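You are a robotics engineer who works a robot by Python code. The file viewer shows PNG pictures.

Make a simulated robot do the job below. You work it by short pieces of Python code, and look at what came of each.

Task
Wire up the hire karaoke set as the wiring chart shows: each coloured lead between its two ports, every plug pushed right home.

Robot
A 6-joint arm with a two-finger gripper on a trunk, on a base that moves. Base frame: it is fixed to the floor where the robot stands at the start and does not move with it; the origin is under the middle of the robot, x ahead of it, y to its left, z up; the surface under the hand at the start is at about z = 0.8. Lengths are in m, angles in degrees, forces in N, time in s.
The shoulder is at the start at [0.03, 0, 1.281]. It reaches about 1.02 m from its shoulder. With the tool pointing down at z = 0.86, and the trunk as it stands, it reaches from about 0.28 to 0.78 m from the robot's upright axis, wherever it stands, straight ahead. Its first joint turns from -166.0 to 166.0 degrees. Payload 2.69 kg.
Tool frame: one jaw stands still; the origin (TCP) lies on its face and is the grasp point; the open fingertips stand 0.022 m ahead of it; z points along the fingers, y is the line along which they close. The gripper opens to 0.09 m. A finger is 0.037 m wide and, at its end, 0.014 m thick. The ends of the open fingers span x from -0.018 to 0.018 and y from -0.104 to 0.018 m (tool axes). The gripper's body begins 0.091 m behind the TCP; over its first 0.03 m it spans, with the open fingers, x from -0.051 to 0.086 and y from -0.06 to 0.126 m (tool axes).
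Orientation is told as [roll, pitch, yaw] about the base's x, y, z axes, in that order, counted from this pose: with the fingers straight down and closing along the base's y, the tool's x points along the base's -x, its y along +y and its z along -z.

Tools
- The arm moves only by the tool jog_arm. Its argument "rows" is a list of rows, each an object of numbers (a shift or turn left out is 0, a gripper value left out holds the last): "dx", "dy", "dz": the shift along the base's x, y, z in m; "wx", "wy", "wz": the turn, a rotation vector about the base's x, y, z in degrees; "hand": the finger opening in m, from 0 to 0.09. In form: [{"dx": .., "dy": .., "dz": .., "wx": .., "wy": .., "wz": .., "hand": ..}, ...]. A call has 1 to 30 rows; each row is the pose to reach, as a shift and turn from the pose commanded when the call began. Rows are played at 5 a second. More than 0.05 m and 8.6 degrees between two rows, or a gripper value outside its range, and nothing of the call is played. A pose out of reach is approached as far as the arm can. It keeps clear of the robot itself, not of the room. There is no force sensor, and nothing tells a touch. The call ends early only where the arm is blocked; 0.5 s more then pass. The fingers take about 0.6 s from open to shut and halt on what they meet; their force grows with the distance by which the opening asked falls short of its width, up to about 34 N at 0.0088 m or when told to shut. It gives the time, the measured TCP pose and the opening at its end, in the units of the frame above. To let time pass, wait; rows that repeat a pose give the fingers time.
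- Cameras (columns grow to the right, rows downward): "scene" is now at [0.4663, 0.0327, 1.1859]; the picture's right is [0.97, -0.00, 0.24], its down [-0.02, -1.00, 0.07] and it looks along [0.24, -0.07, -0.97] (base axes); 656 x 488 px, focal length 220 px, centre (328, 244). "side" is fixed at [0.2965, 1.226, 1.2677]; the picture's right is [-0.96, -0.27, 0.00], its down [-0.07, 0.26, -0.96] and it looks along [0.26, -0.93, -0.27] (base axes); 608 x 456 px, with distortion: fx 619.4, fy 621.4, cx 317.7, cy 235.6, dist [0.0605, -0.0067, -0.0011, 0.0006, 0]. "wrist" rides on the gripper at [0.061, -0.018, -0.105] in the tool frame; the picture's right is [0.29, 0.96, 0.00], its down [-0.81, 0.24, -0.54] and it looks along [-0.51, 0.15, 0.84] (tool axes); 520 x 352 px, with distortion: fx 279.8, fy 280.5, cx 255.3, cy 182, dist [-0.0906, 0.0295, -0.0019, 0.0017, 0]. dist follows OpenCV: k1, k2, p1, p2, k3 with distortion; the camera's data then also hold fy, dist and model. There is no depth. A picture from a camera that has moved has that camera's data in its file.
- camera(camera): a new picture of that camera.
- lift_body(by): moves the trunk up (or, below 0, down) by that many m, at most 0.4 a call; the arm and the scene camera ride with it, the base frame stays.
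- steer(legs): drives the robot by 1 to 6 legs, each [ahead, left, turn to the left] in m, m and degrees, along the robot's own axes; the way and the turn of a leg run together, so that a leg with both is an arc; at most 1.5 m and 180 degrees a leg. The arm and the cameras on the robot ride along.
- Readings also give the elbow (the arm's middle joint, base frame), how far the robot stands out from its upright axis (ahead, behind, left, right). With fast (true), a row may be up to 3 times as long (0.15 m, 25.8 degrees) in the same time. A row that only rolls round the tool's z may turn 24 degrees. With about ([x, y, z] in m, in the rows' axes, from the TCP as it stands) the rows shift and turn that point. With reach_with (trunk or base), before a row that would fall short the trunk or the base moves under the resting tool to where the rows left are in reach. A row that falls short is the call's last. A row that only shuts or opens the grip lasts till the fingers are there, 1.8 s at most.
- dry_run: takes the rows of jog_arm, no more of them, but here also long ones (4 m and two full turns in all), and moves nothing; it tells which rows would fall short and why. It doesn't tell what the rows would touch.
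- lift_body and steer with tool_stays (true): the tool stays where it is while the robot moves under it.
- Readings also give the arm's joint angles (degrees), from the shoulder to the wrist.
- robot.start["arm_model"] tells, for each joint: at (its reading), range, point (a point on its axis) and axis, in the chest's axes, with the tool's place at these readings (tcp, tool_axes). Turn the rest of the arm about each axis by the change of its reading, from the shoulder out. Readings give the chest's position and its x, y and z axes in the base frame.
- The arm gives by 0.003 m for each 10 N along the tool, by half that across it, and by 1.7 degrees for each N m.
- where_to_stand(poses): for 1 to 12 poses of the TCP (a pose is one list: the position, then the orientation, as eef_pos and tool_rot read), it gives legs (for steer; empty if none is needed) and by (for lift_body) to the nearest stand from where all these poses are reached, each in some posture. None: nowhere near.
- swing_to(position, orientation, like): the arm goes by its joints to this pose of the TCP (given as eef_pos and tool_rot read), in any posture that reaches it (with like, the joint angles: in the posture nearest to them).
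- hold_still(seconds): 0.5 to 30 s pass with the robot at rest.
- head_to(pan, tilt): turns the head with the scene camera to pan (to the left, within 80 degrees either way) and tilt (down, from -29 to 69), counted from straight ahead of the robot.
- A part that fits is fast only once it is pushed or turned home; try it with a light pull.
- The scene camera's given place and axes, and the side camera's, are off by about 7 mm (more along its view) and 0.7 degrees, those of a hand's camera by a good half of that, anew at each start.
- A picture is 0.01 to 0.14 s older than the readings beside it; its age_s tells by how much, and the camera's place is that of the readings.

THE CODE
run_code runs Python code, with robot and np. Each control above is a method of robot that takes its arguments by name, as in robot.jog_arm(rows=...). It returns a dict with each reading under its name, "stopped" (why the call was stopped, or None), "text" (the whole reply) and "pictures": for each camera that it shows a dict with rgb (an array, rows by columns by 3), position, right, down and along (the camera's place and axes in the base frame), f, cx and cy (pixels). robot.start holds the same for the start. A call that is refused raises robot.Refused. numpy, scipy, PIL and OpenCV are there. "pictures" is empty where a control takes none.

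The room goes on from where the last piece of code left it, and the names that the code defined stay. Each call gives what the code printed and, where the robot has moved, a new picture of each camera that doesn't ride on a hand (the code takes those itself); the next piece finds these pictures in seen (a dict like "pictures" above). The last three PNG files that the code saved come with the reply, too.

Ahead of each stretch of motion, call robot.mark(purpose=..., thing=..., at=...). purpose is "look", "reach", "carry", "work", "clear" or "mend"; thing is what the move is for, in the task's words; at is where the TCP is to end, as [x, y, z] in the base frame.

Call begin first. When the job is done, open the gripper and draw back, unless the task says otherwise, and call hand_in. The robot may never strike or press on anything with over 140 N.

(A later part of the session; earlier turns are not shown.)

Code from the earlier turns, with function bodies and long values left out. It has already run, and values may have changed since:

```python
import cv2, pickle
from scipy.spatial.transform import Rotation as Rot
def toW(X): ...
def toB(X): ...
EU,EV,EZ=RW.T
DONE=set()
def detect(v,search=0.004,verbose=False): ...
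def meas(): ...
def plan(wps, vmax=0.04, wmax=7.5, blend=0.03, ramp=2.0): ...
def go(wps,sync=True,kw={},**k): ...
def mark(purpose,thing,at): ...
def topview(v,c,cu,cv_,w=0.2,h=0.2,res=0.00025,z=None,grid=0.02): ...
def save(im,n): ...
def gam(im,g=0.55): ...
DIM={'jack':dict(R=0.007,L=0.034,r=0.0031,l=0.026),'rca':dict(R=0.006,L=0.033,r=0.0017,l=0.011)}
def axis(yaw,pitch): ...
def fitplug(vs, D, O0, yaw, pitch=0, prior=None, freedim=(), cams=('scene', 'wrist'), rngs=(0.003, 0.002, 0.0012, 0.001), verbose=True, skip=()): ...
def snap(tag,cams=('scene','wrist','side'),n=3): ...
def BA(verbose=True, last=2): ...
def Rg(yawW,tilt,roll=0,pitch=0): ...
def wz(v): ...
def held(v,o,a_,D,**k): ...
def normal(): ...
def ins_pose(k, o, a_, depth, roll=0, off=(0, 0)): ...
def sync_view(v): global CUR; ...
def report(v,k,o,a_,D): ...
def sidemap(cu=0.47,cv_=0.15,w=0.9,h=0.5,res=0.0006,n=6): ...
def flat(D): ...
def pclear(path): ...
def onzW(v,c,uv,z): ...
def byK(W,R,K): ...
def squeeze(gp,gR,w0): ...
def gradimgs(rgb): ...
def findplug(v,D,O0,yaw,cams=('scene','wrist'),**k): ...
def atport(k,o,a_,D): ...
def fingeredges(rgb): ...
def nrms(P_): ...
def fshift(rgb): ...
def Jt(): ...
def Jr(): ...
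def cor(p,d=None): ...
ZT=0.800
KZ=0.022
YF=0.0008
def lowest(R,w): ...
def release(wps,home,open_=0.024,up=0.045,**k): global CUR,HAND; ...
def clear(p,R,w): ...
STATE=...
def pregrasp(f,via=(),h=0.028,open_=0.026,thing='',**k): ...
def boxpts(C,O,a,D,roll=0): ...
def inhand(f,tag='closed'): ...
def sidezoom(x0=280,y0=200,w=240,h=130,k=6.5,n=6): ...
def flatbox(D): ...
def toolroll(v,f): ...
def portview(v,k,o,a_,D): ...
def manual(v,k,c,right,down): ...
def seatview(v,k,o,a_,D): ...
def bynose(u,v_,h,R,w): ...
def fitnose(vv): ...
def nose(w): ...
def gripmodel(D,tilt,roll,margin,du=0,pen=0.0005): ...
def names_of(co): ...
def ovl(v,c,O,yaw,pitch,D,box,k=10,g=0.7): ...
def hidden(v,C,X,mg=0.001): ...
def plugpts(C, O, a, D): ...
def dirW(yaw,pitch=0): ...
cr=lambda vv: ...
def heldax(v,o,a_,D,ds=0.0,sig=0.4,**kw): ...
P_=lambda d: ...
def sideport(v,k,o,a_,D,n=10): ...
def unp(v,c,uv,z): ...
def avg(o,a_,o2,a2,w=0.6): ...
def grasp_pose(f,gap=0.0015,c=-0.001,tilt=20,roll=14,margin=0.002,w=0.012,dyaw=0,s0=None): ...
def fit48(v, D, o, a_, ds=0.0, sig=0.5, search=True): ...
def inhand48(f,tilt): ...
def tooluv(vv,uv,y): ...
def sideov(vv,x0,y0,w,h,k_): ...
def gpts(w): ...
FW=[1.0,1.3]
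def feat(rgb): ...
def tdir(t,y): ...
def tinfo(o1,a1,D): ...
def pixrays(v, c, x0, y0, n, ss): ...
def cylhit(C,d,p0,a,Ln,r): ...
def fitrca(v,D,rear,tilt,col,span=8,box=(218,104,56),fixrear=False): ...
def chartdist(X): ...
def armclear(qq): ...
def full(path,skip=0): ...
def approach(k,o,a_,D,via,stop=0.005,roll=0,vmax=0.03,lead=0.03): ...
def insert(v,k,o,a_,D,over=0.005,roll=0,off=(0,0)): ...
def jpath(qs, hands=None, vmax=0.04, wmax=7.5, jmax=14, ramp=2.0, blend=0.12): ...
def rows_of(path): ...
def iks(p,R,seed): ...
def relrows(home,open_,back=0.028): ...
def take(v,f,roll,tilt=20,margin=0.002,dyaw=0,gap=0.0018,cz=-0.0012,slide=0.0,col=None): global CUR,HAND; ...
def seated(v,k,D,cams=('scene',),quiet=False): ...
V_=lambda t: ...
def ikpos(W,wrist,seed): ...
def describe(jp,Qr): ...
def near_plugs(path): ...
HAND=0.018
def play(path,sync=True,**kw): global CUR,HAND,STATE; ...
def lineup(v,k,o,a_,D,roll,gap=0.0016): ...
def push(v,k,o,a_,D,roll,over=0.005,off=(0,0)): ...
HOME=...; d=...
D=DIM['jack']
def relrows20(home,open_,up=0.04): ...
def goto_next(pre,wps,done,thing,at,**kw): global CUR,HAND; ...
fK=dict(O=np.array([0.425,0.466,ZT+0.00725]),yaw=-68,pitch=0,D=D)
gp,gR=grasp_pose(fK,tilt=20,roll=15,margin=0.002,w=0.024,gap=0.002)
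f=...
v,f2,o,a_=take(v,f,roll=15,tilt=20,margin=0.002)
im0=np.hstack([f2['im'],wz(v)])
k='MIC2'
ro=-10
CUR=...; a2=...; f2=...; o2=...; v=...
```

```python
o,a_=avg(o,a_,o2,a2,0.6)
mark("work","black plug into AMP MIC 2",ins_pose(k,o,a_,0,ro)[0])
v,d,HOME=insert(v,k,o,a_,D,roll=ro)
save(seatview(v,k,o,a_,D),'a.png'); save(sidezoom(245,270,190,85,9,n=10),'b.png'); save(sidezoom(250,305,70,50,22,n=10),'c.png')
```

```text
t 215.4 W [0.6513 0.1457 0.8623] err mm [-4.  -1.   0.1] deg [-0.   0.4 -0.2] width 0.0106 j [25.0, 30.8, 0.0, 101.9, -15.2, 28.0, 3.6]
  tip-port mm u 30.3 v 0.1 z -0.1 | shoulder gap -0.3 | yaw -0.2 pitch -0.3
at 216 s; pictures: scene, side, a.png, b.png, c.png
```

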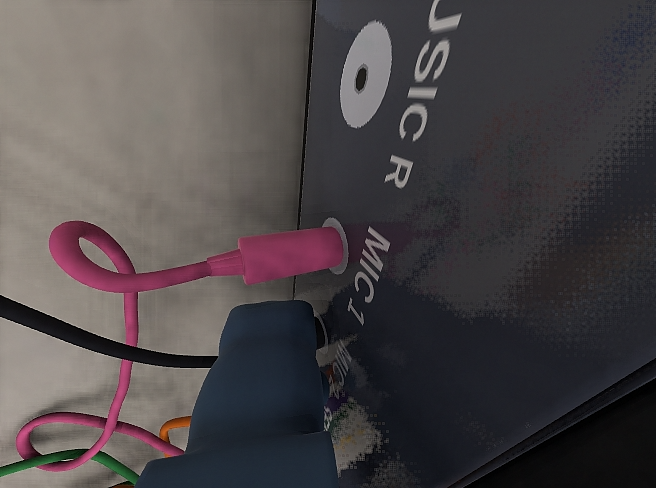

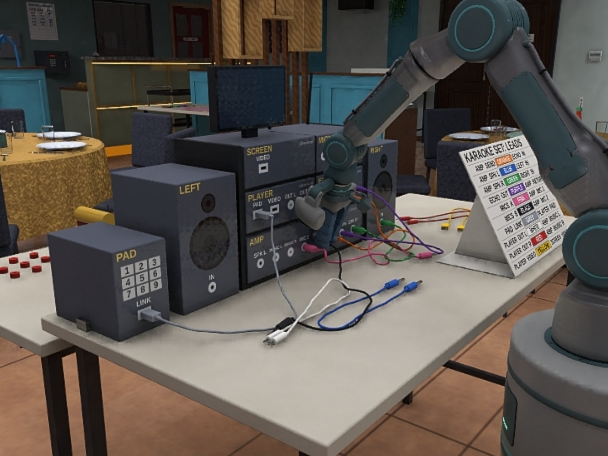

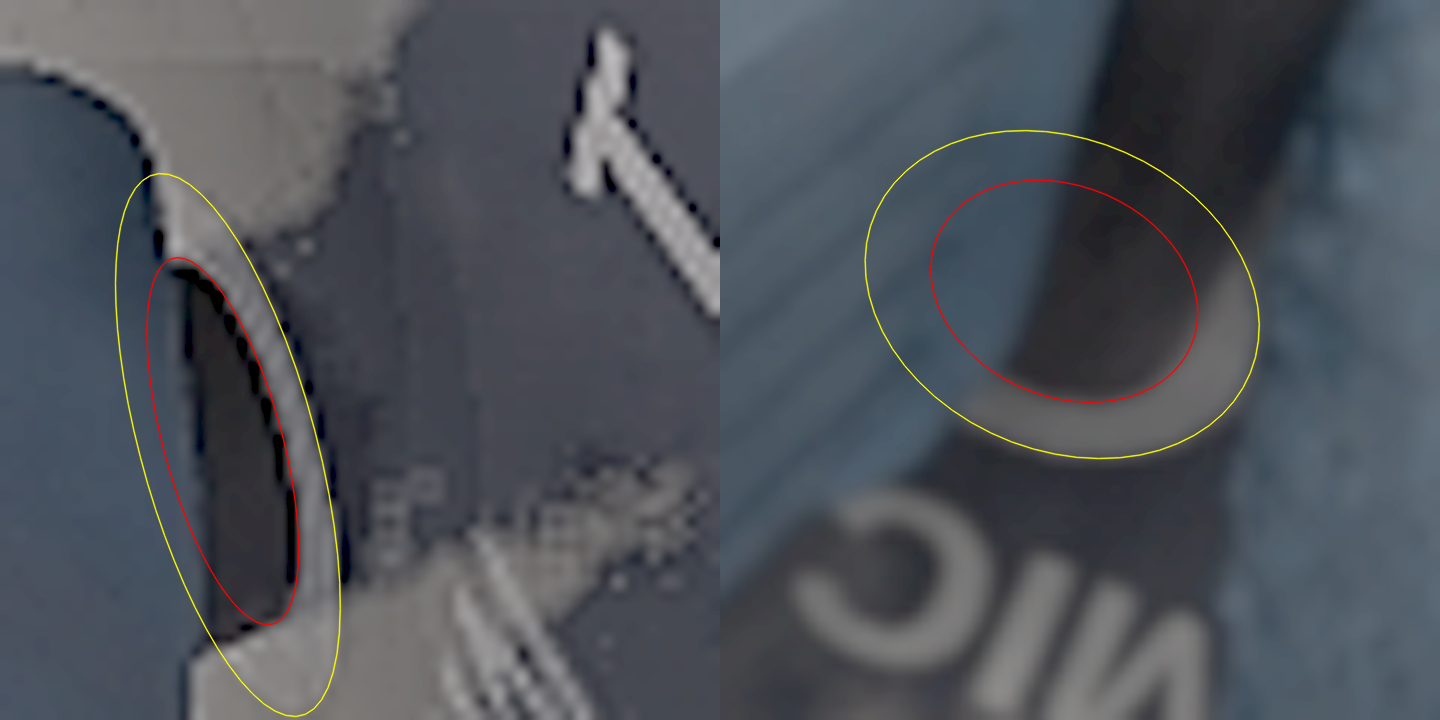

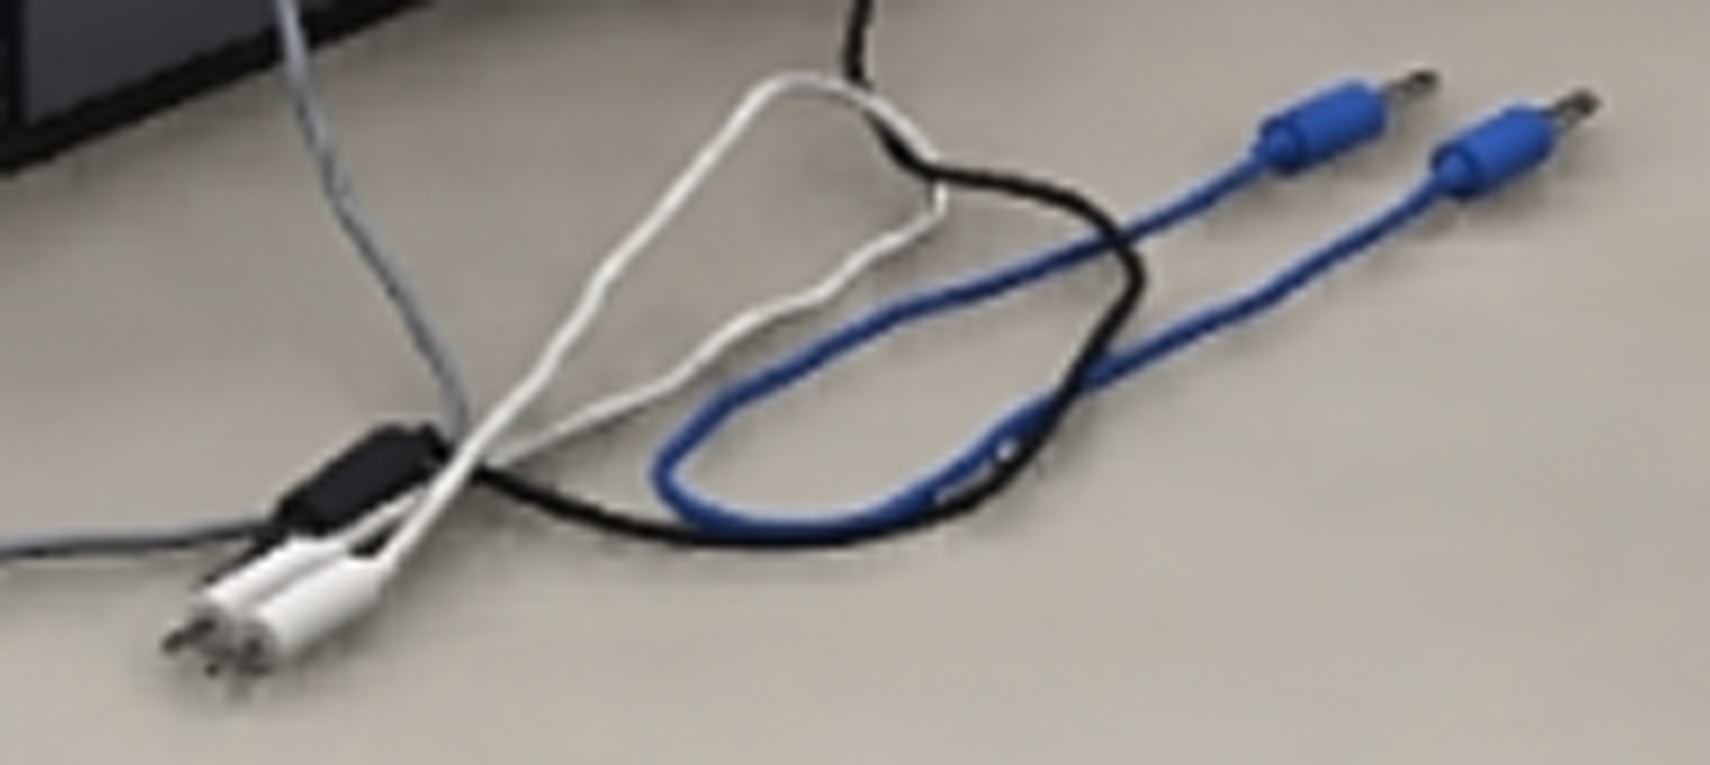

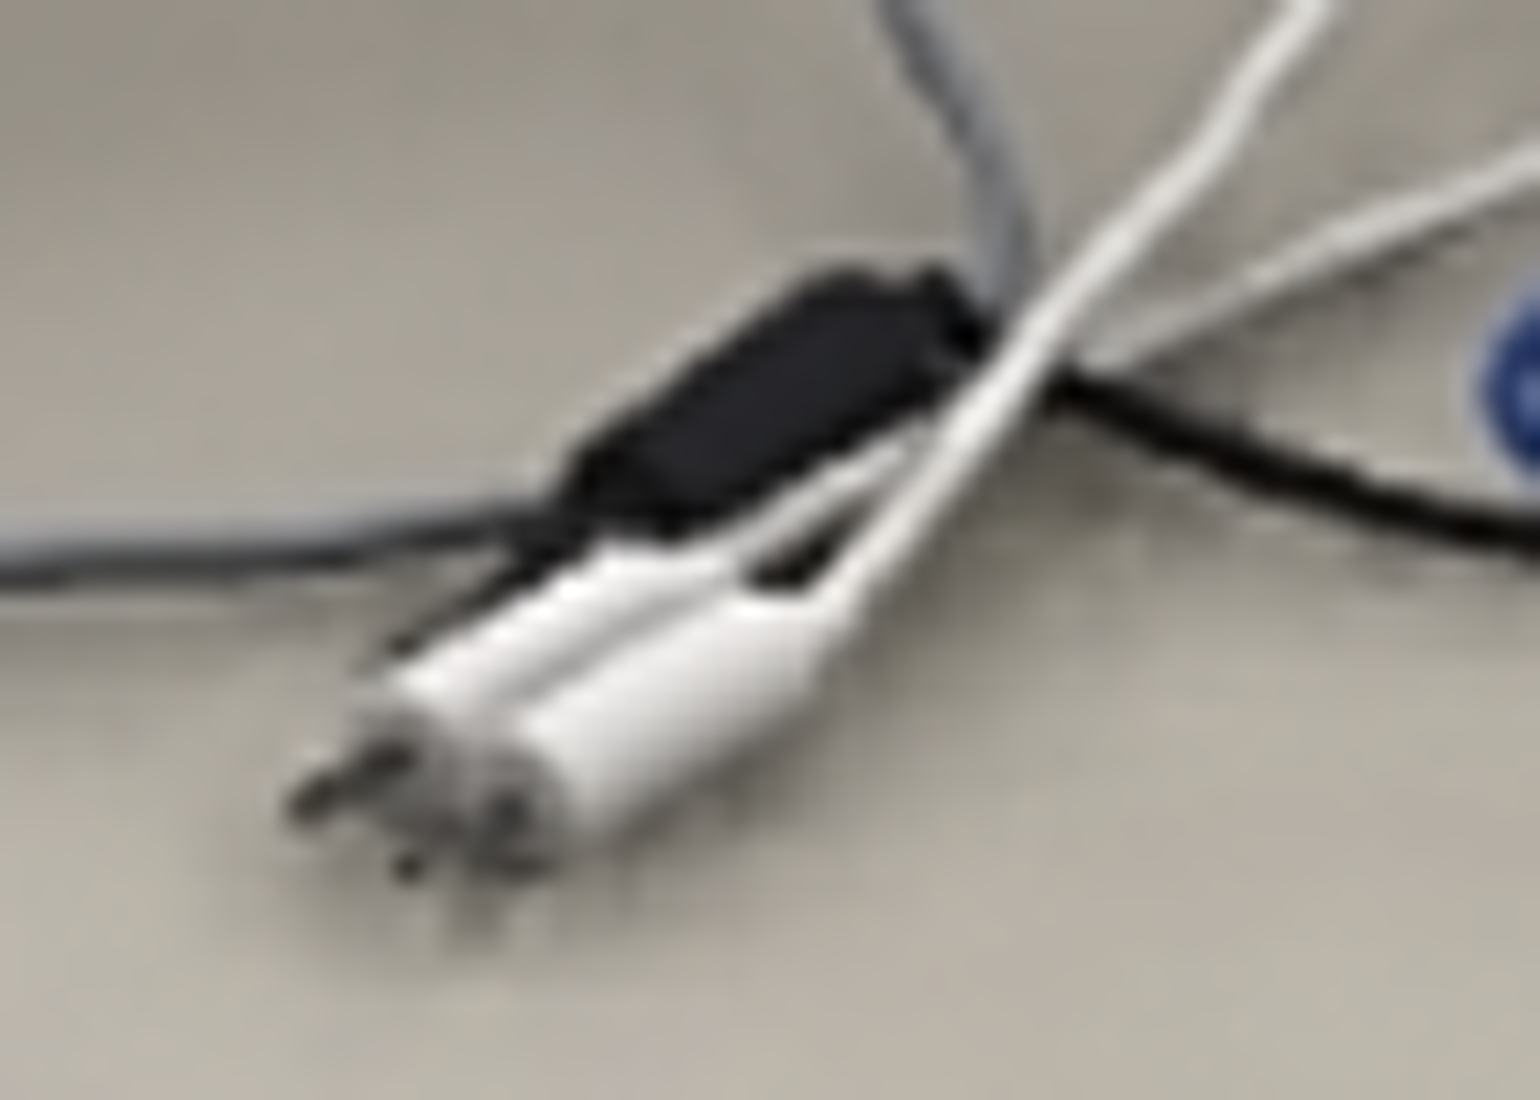

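```python
DONE.add('MIC2')
fK=dict(O=np.array([0.492,0.495,ZT+0.00725]),yaw=90,pitch=0,D=D)
gp,gR=grasp_pose(fK,tilt=20,roll=15,margin=0.002,w=0.024,gap=0.002)
v=goto_next(relrows20(HOME,0.022),[(toB([0.55,0.20,0.915]),Rg(12,20,-2)),(toB([0.455,0.33,0.915]),Rg(50,20,8),0.024),(gp+EZ*0.06-EU*0.02-EV*0.015,gR),(gp+EZ*0.038-EU*0.004,gR)],"black plug in AMP MIC 2","black lead's second plug",gp)
if v is not None:
    save(np.hstack([topview(v,'scene',0.485,0.49,0.16,0.16,0.0002),topview(v,'wrist',0.485,0.49,0.16,0.16,0.0002)]),'b.png'); save(cv2.resize(gam(v['pics']['wrist']['rgb'],0.8),None,fx=3,fy=3,interpolation=cv2.INTER_CUBIC),'a.png')
```

```text
OK rows 21 err 0.0000 min [  3.  10. 101. -16.  27. -86.] max [ 25.  31. 125.  31.  59.   4.] step [ 2.  5.  5.  9.  4. 11.]
  clear of panel, chart (mm) [ 10 140] at rows [0 2] of 18
  arm clear of chart, cabinets [183  53] at [8 1]
  plugs {'PPAD': 38, 'MIC2': 36, 'MIC1': 31}
t 217.3 W [0.6476 0.1496 0.8623] err mm [-0.6  1.   0.4] deg [ 0.1 -0.3 -0.1] width 0.0215 j [24.9, 30.1, 0.0, 103.3, -15.6, 26.8, 4.3]
t 221.8 W [0.4873 0.4701 0.8677] err mm [ 1.8  0.8 -0.6] deg [-0.1 -0.  -0.3] width 0.0238 j [2.9, 30.7, 0.0, 101.9, 28.3, 58.0, -85.7]
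at 222 s; pictures: scene, side, b.png, a.png
```

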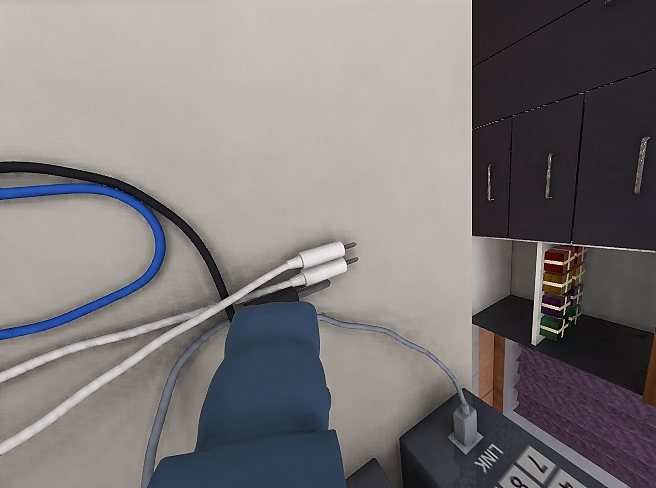

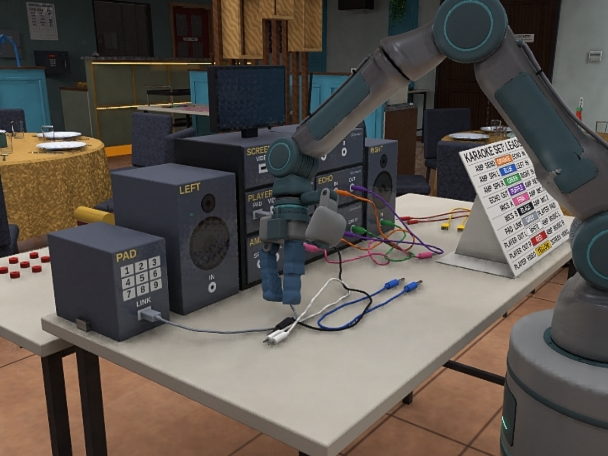

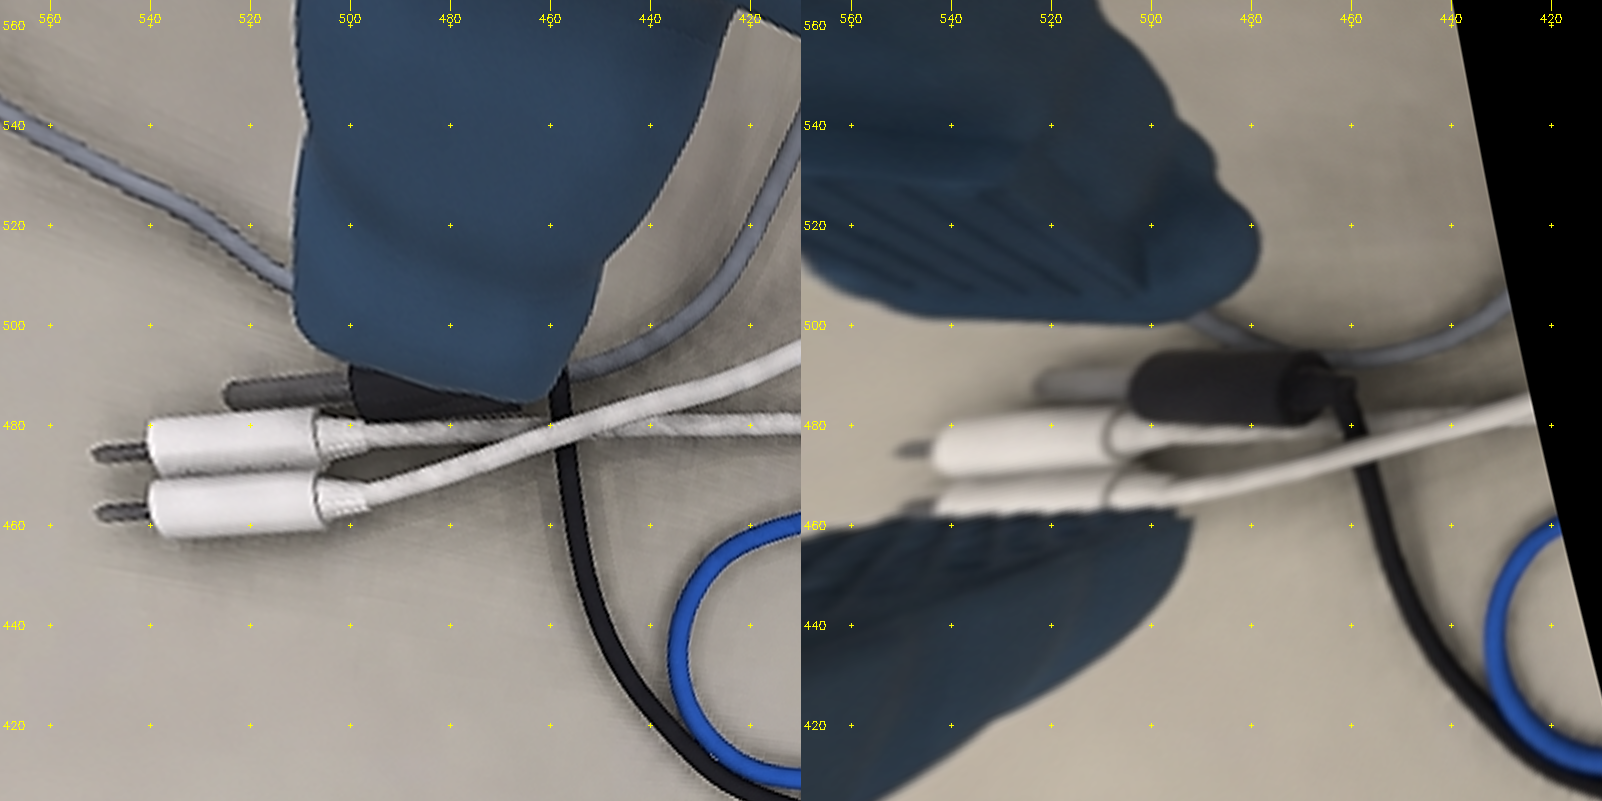

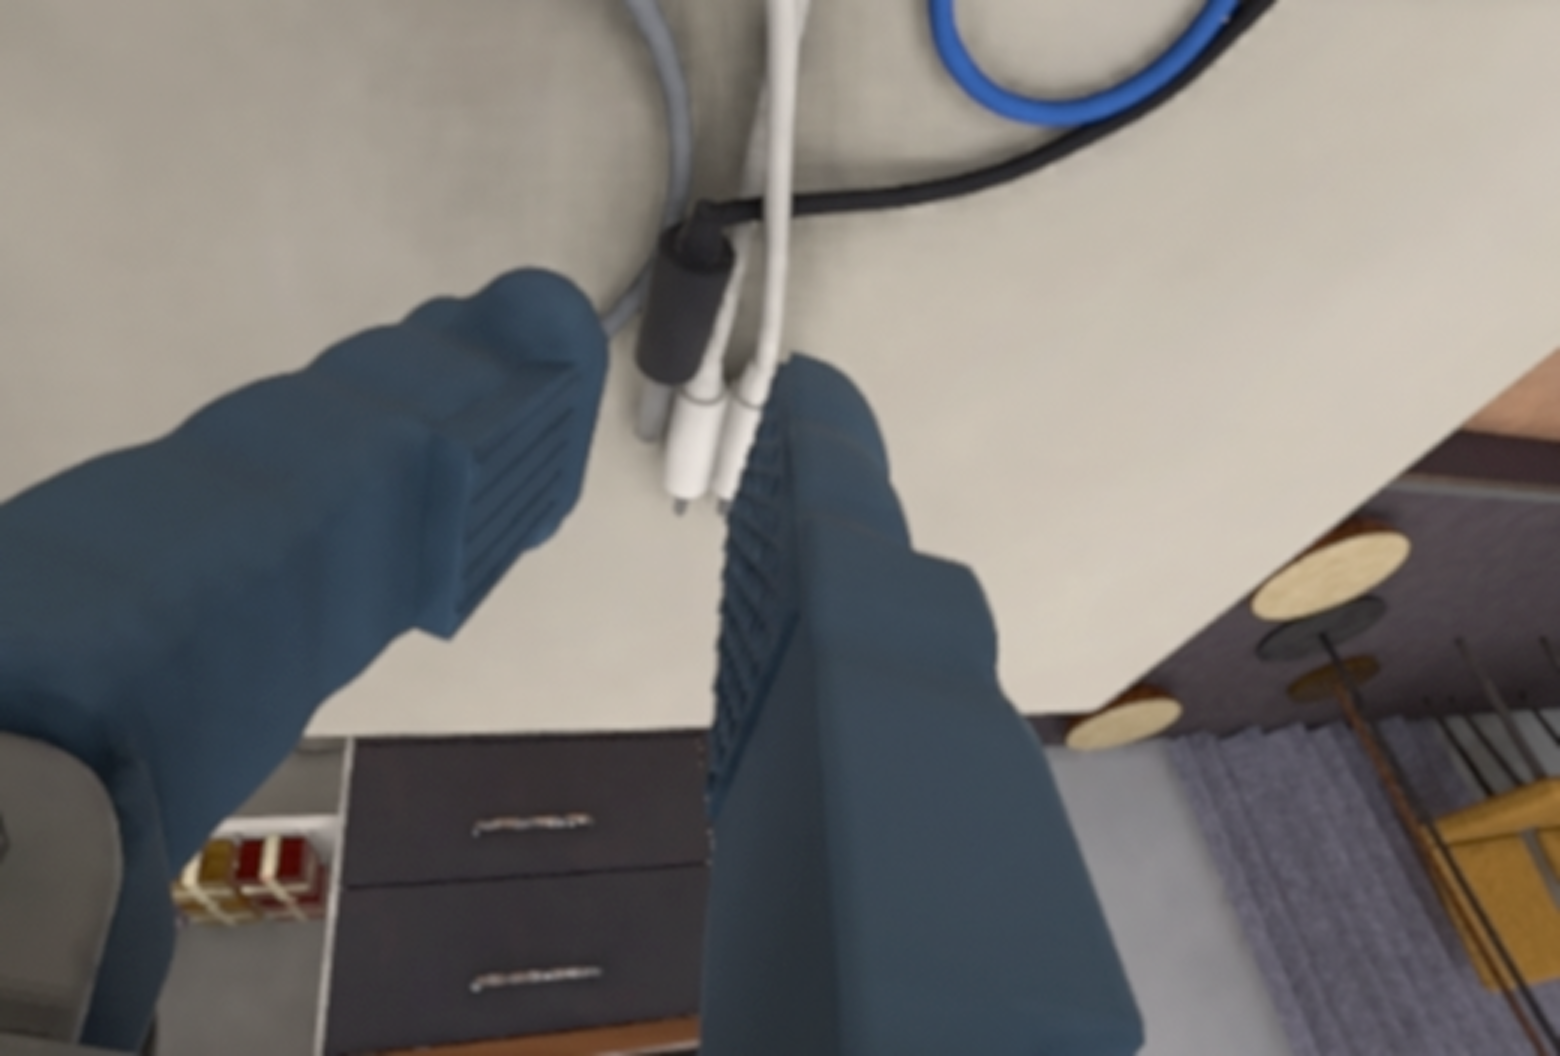

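```python
FW[:]=[1,1.3]
f=fitplug(v,D,[0.4875,0.499,0.808],90,0,rngs=(0.002,0.0015,0.001,0.001)); save(f['im'],'a.png')
ims=[]
for z_ in(0.8022,0.807,0.812):
    ims.append(np.vstack([topview(v,c_,0.487,0.475,0.09,0.06,0.00016,z=z_,grid=0.01) for c_ in('scene','wrist')]))
save(np.hstack(ims),'b.png')
vw=v; DW=DIM['rca']
fA=fitplug(v,DW,[0.463,0.539,0.8058],91,0,prior=flat(DW),rngs=(0.0015,0.001,0.001)); fBw=fitplug(v,DW,[0.475,0.539,0.8058],93,0,prior=flat(DW),rngs=(0.0015,0.001,0.001))
```

```text
plug [487.8  497.44 806.5   90.48  -8.07   0.  ] sd [0.03 0.09 0.09 0.11 0.2  0.01] n [43, 64] inl 94 / 107
plug [463.55 538.06 805.27  93.94   0.3    0.  ] sd [0.05 0.11 0.13 0.17 0.3  0.01] n [46, 36] inl 74 / 82
plug [475.5  538.13 805.63  94.43   0.5    0.  ] sd [0.04 0.11 0.1  0.16 0.23 0.01] n [46, 54] inl 90 / 100
at 222 s; pictures: a.png, b.png
```

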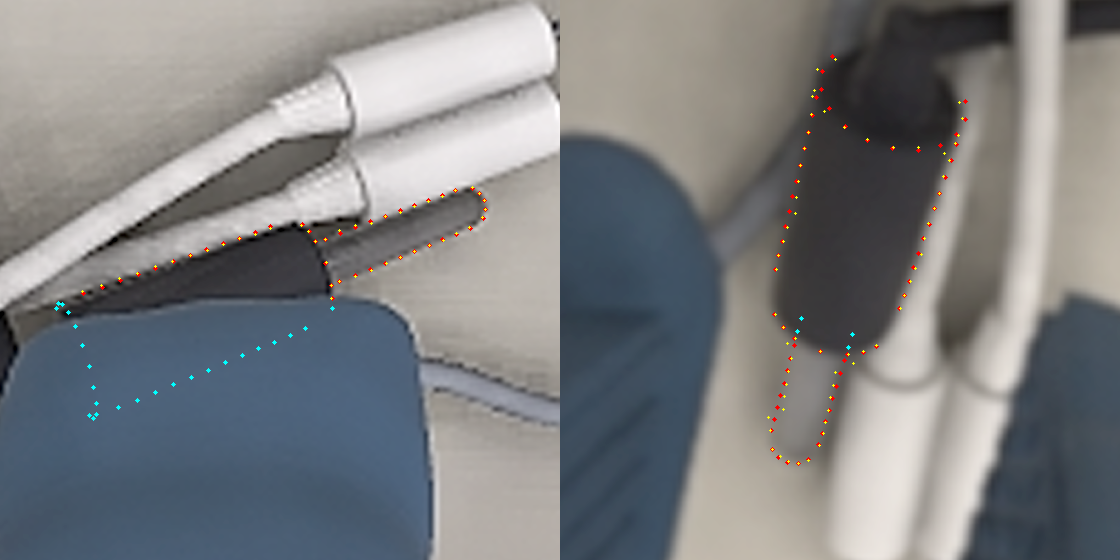

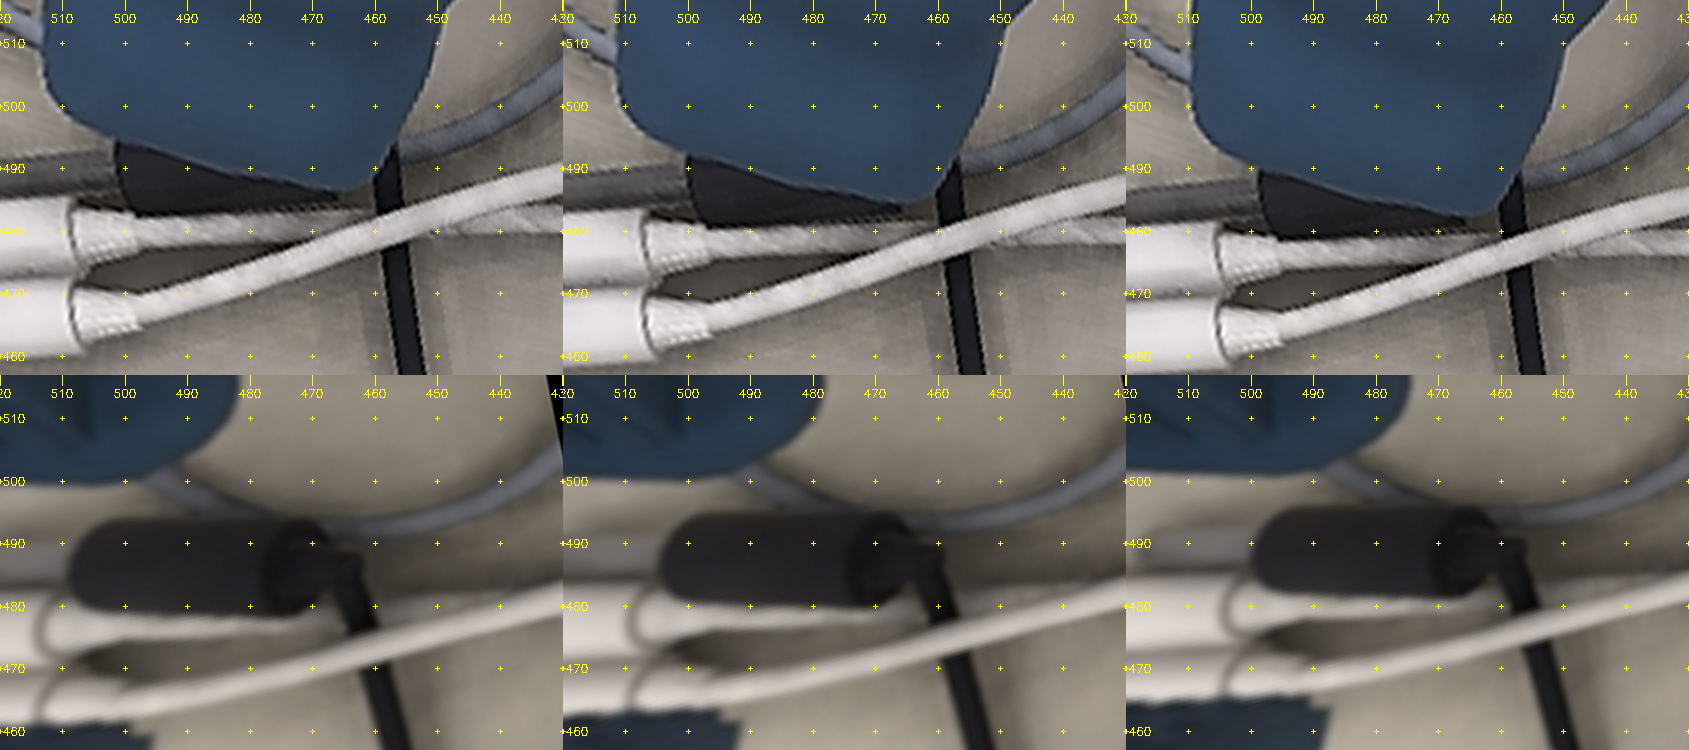

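```python
Rs_=Rg(90,18,2); w_=0.044; Kc=[0.0167,YF,KZ]; print(np.array(lowest(Rs_,w_))*1e3)
pa=byK([0.4792,0.479,ZT+0.0058],Rs_,Kc); pb=byK([0.456,0.474,ZT+0.0050],Rs_,Kc)
yn,zn=nose(w_); print('nose',toW(pa+Rs_@[0.0128,yn,zn]),toW(pb+Rs_@[0.0128,yn,zn]))
def pose_for(f,rear,tilt,roll):
    a=axis(f['yaw'],f['pitch']); l=np.cross(EZ,a); l/=np.linalg.norm(l); l=Rot.from_rotvec(a*np.radians(roll)).apply(l); at=tdir(tilt,0); yt=np.array([0,1.,0])
    R=np.stack([a,l,np.cross(a,l)],1)@np.stack([at,yt,np.cross(at,yt)],1).T
    return toB(f['O'])-a*f['D']['L']-R@np.array(rear),R
for r_ in(15,18,21):
    gp,gR=pose_for(f,[0.0105,-0.0068,0.0132],22,r_); print(r_,toW(gp),[((np.array(lowest(gR,w))+gp[2]-ZT)*1e3).round(1) for w in(0.0105,0.0195)],toW(gp+gR@Kc))
gp,gR=pose_for(f,[0.0105,-0.0068,0.0132],22,18)
sync_view(v); mark("work","white lead, off the black plug",pb)
path=plan([(pa+EZ*0.016,Rs_,w_),(pa,Rs_,w_)],vmax=0.018,blend=0.004,ramp=1.5); c_=pclear(path)
path+=[(pa,Rs_,w_)]+[(pa+(pb-pa)*s_,Rs_,w_) for s_ in(0.2,0.5,0.8,1,1)]
c0,h0=list(CUR),HAND; CUR=[pb,Rs_]; HAND=w_
path+=plan([(pb+EZ*0.014+EU*0.008,Rs_,w_),(gp+EZ*0.026-EU*0.003,gR,0.023)],vmax=0.02,blend=0.008,ramp=1.5); CUR,HAND=c0,h0
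if full(path):
    play(path+[path[-1]]); v=snap('pre'); detect(v,0.003); BA(False)
    f=fitplug(v,D,f['O'],f['yaw'],f['pitch'],rngs=(0.003,0.002,0.0015,0.001,0.001)); save(np.hstack([f['im'],wz(v)]),'a.png')
    save(np.hstack([topview(v,'scene',0.475,0.49,0.12,0.12,0.00015),topview(v,'wrist',0.475,0.49,0.12,0.12,0.00015)]),'b.png')
```

```text
[-26.04   -24.4715]
nose [0.5349 0.4788 0.8171] [0.5117 0.4738 0.8163]
15 [0.4856 0.4734 0.8275] [array([3.2, 3.5]), array([ 3.2, -0.8])] [0.478  0.4626 0.8032]
18 [0.4865 0.4734 0.8276] [array([3.7, 2.6]), array([ 3.7, -2.1])] [0.4776 0.4627 0.8037]
21 [0.4874 0.4735 0.8276] [array([4.3, 1.8]), array([ 4.3, -3.3])] [0.4772 0.4627 0.8043]
  clear of panel, chart (mm) [ 95 363] at rows [0 0] of 4
OK rows 15 err 0.0000 min [ -3.  27.  98.  22.  36. -89.] max [  3.  34. 115.  30.  61. -78.] step [ 3.  3.  5.  3. 10.  4.]
  clear of panel, chart (mm) [ 67 363] at rows [14  0] of 15
  arm clear of chart, cabinets [339  71] at [ 0 15]
t 225.3 W [0.4819 0.4712 0.8525] err mm [-1.6 -2.3 -1.1] deg [0.4 0.2 0.3] width 0.0234 j [0.8, 33.3, 0.0, 99.4, 22.8, 60.3, -78.9]
plug [488.13 485.4  819.16  97.13 -14.85   0.  ] sd [0.08 0.27 0.26 0.2  0.43 0.01] n [8, 57] inl 28 / 65
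at 225 s; pictures: scene, side, a.png, b.png
```

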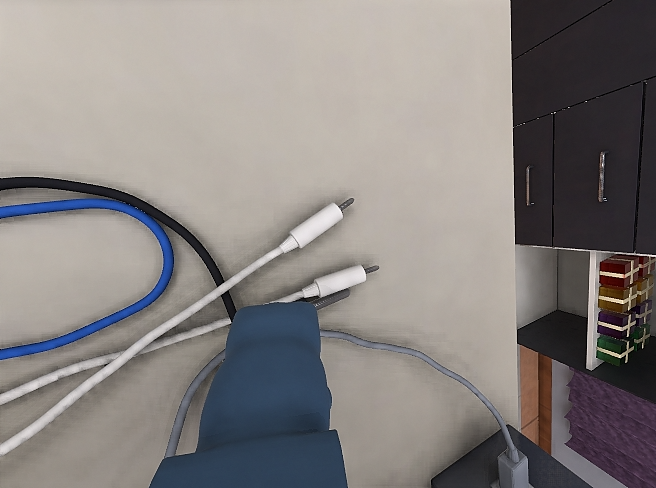

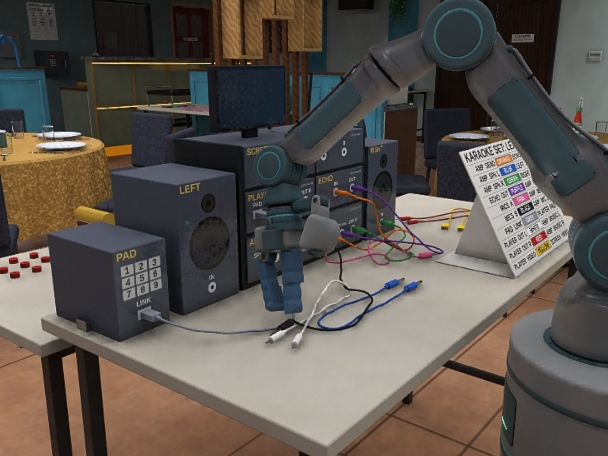

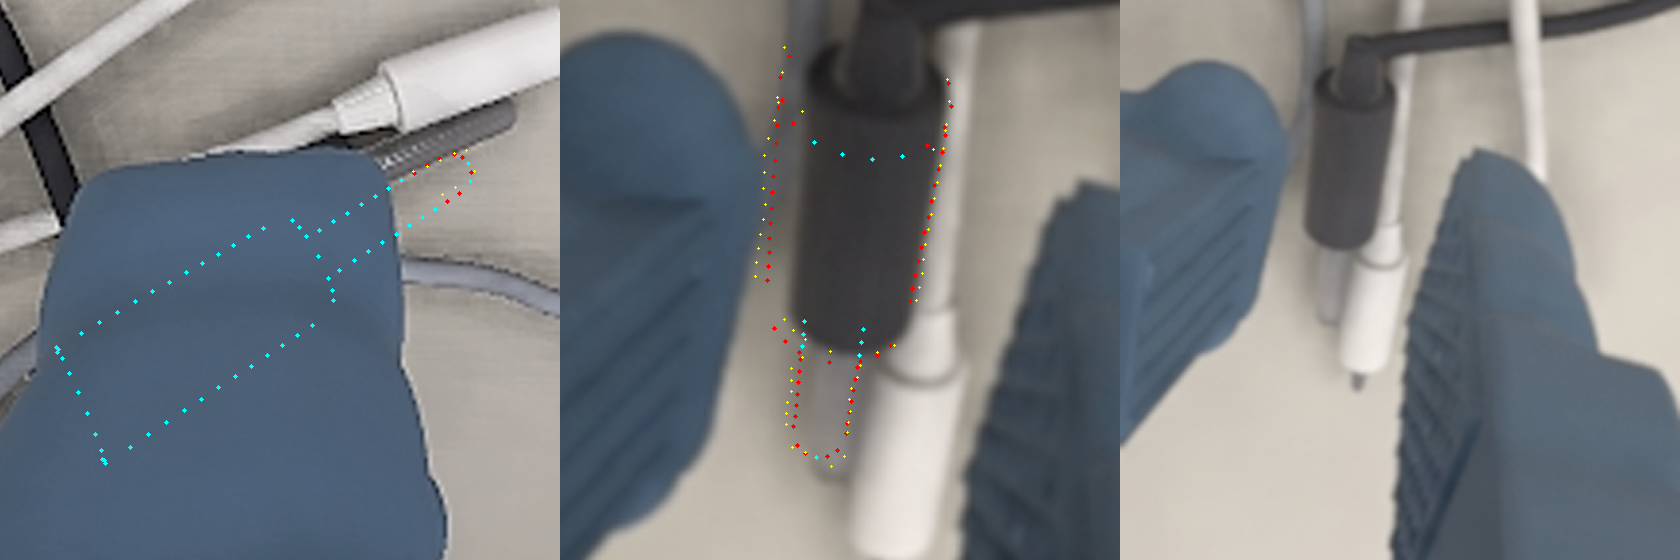

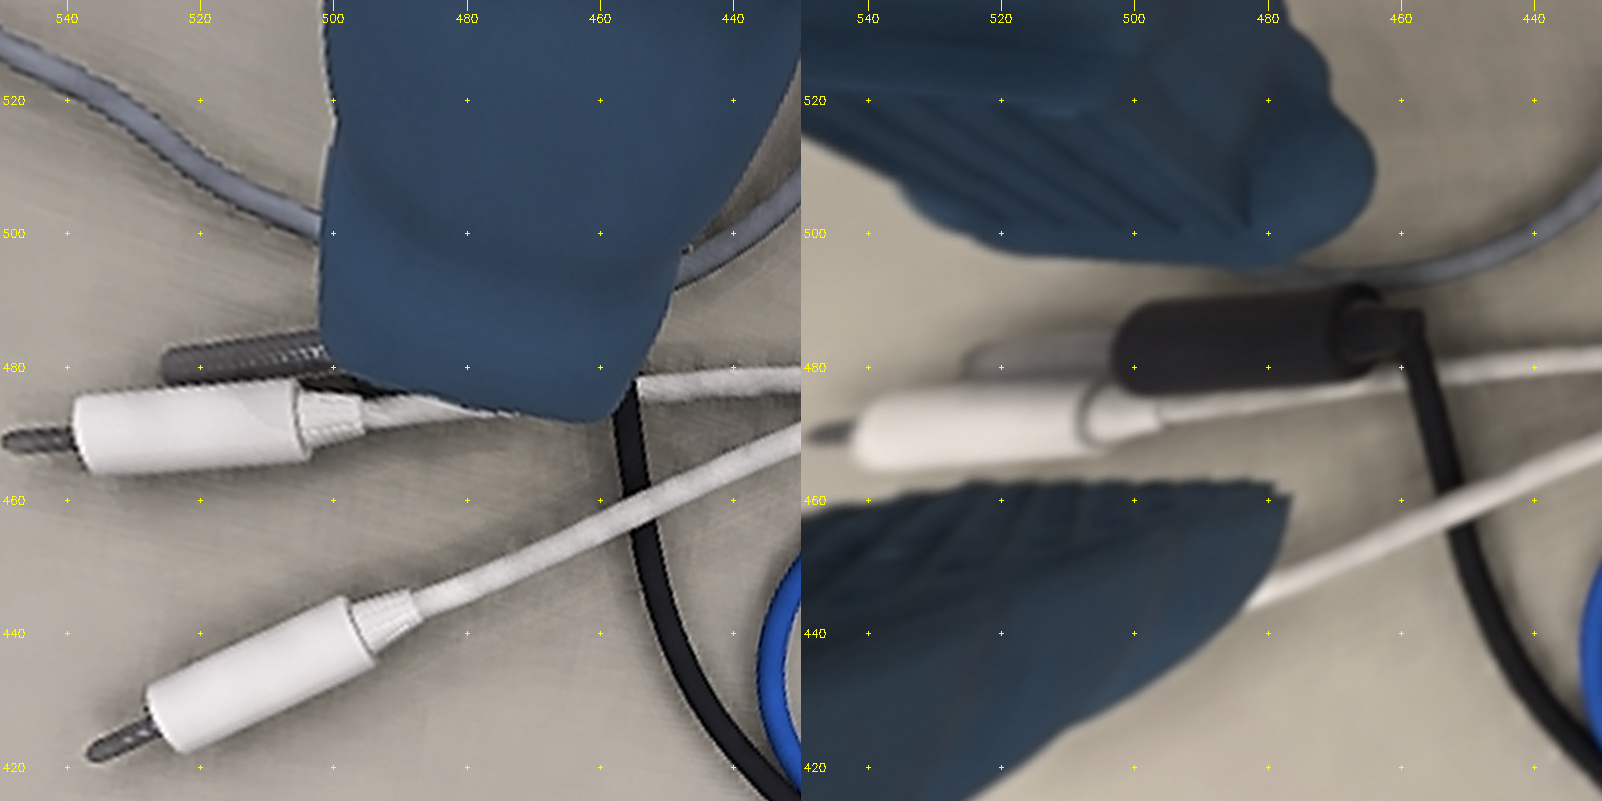

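```python
ims=[]
for pt_ in(-6,-1):
    f=fitplug(v,D,[0.4828,0.4968,0.8070],96,pt_,prior=lambda x:[(x[2]-807)/0.5],rngs=(0.0015,0.001,0.001,0.0008)); ims.append(f['im'][:,560:])
save(np.hstack(ims+[f['im'][:,:560]]),'a.png')
for r_ in(15,20,25):
    gp,gR=pose_for(f,[0.0105,-0.0068,0.0132],22,r_); print(r_,toW(gp),[((np.array(lowest(gR,w))+gp[2]-ZT)*1e3).round(1) for w in(0.0105,0.0195)],toW(gp+gR@Kc))
```

```text
plug [482.7  496.66 807.04  95.38  -2.63   0.  ] sd [0.04 0.09 0.11 0.13 0.26 0.01] n [32, 61] inl 68 / 93
plug [482.7  496.66 807.04  95.38  -2.63   0.  ] sd [0.04 0.09 0.11 0.13 0.26 0.01] n [32, 61] inl 69 / 93
15 [0.4828 0.4707 0.8256] [array([0.4, 0.6]), array([ 0.4, -3.7])] [0.4759 0.4616 0.8004]
20 [0.4843 0.4708 0.8258] [array([ 1.4, -0.8]), array([ 1.4, -5.7])] [0.4752 0.4616 0.8014]
25 [0.4858 0.471  0.8258] [array([ 2.3, -2.2]), array([ 2.3, -7.8])] [0.4746 0.4615 0.8023]
at 225 s; pictures: a.png
```

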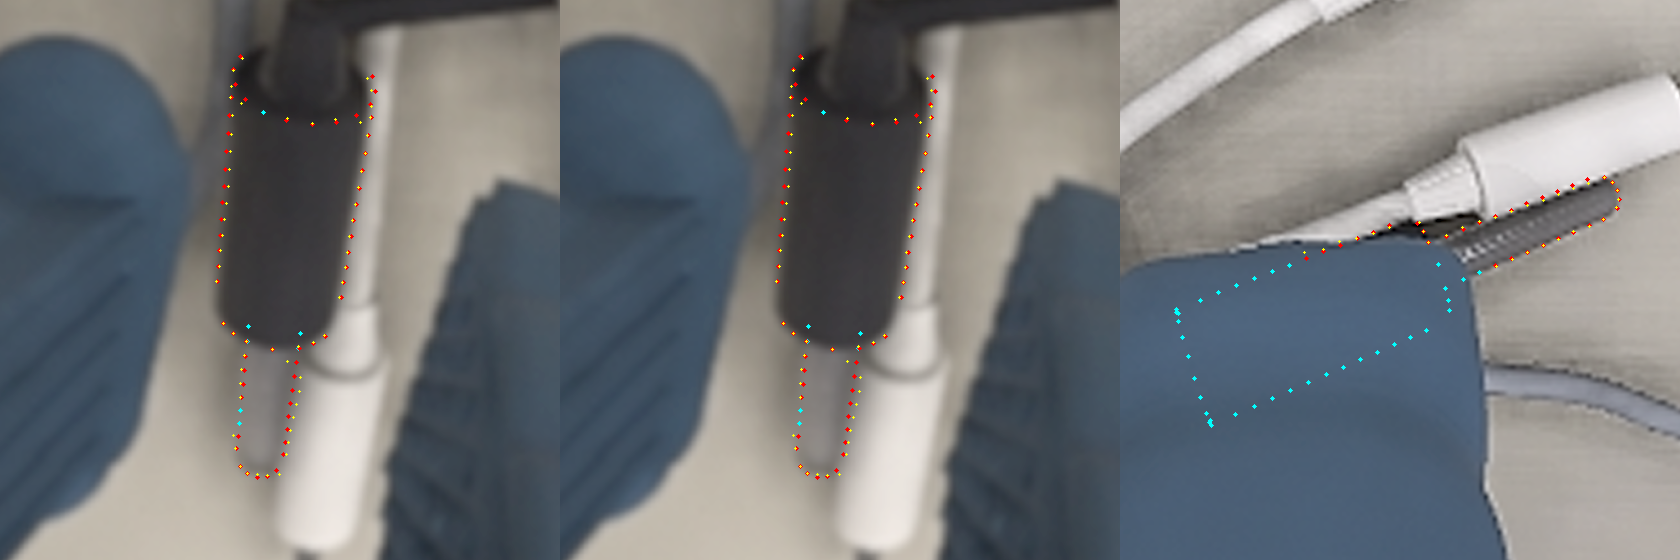

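```python
sync_view(v); gp,gR=grasp_pose(f,gap=0.0006,c=-0.001,tilt=20,roll=16,margin=0.0012,w=0.0105); Kf=toW(gp+gR@Kc); lft=dirW(f['yaw']+90); print(Kf)
def kp(dl,z,roll): R=Rg(f['yaw'],20,roll); return byK(np.r_[(Kf+lft*dl)[:2],ZT+z],R,Kc),R
A_=kp(0.0038,0.001,4); B_=kp(0.002,0.0003,9); C_=kp(0.0005,-0.0004,13)
for (p_,R_),w_ in((A_,0.0234),(B_,0.019),(C_,0.0155)): print(((np.array(lowest(R_,w_))+p_[2]-ZT)*1e3).round(1))
mark("reach","black lead's second plug",gp)
play(plan([(A_[0]+EZ*0.012,A_[1]),A_],vmax=0.018,blend=0.004,ramp=1.5))
play([(*B_,0.019),(*B_,0.019),(*C_,0.0155),(gp,gR,0.0155)]+squeeze(gp,gR,0.0155)[1:],sync=False)
v,f2,o,a_=inhand(f)
```

```text
[0.4754 0.4627 0.7993]
[1.  2.3]
[ 0.3 -0.2]
[-0.4 -1.6]
t 226.7 W [0.4744 0.4714 0.8274] err mm [0.9 0.7 0.1] deg [-0.1 -0.2 -0.4] width 0.0234 j [0.7, 29.1, 0.0, 111.7, 31.5, 41.5, -97.7]
t 229.0 W [0.4806 0.4703 0.8251] err mm [-2.  -1.4  0.6] deg [0.  0.3 0.2] width 0.0121 j [2.3, 35.7, 0.0, 101.4, 28.0, 57.1, -91.7]
plug [484.5  498.25 807.02  88.57  -4.42   0.  ] sd [0.05 0.09 0.08 0.17 0.18 0.01] n [29, 36] inl 60 / 65
 in tool [-20.  -10.8  24. ] tilt 22.3 yaw -8.0 tip [-47.5 -14.9  35.2] rear [ 8.9 -6.4 12.1]
at 229 s; pictures: scene, side, a.png
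```

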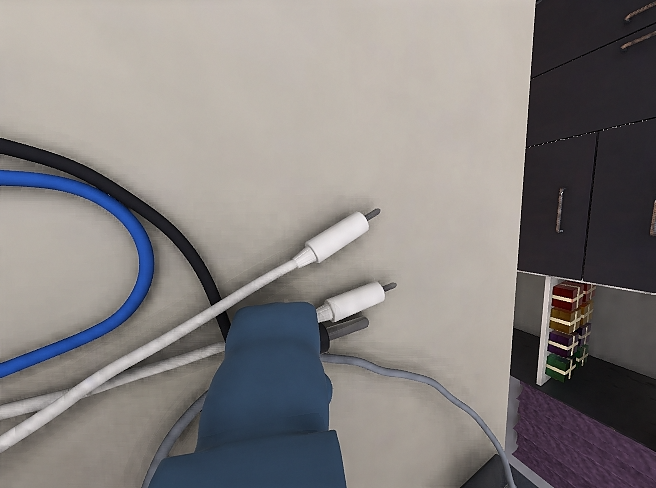

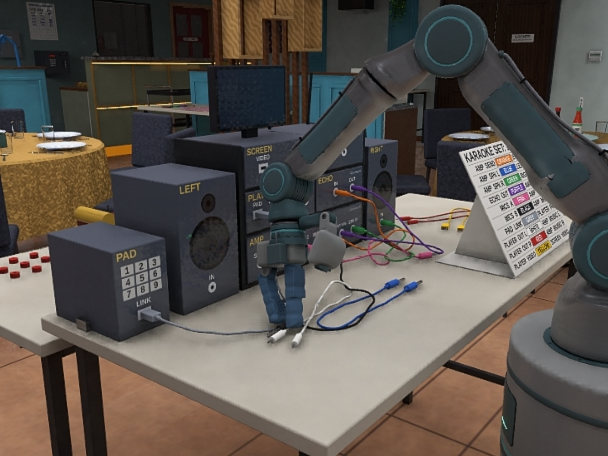

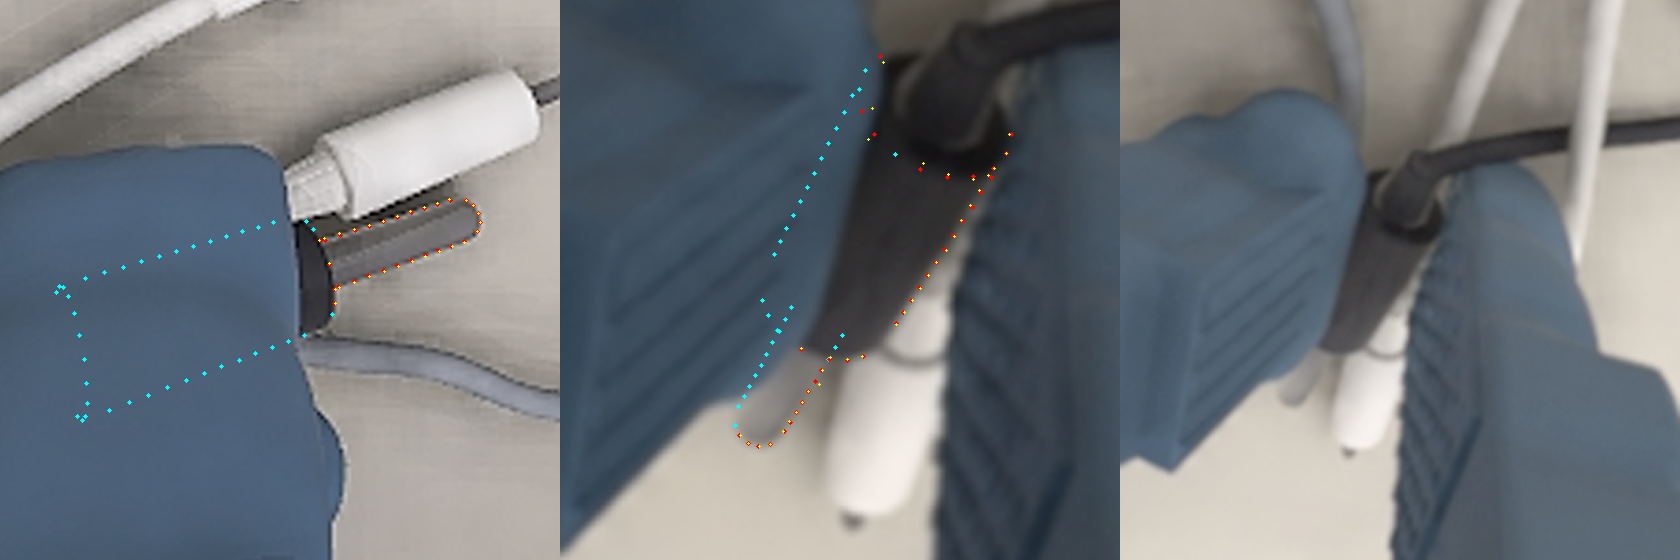

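```python
k='MB'; CUR=list(meas()); mark("carry","black lead's second plug to MICS B",ins_pose(k,o,a_,0,5)[0])
go([(CUR[0]+EZ*0.016+EU*0.002,CUR[1]),(CUR[0]+EZ*0.034+EU*0.008-EV*0.012,Rg(85,20,11))],vmax=0.02,blend=0.01)
v=snap('lift'); f2,o,a_=held(v,o,a_,D,rngs=(0.003,0.002,0.0015,0.001)); save(np.hstack([f2['im'],wz(v)]),'a.png'); save(sidezoom(240,280,110,80,12,n=6),'b.png')
```

```text
t 230.4 W [0.4897 0.4607 0.8593] err mm [1.  2.5 0.2] deg [-0.4  0.3  0.3] width 0.0121 j [3.5, 28.9, 0.0, 106.3, 29.5, 50.8, -85.3]
plug [499.9  486.27 841.36  77.62  -4.23   0.  ] sd [0.05 0.08 0.08 0.15 0.2  0.01] n [29, 34] inl 58 / 63
 in tool [-20.  -10.8  23.9] tilt 22.4 yaw -8.3 tip [-47.4 -15.1  35.3] rear [ 8.8 -6.3 12. ]
at 230 s; pictures: scene, side, a.png, b.png
```

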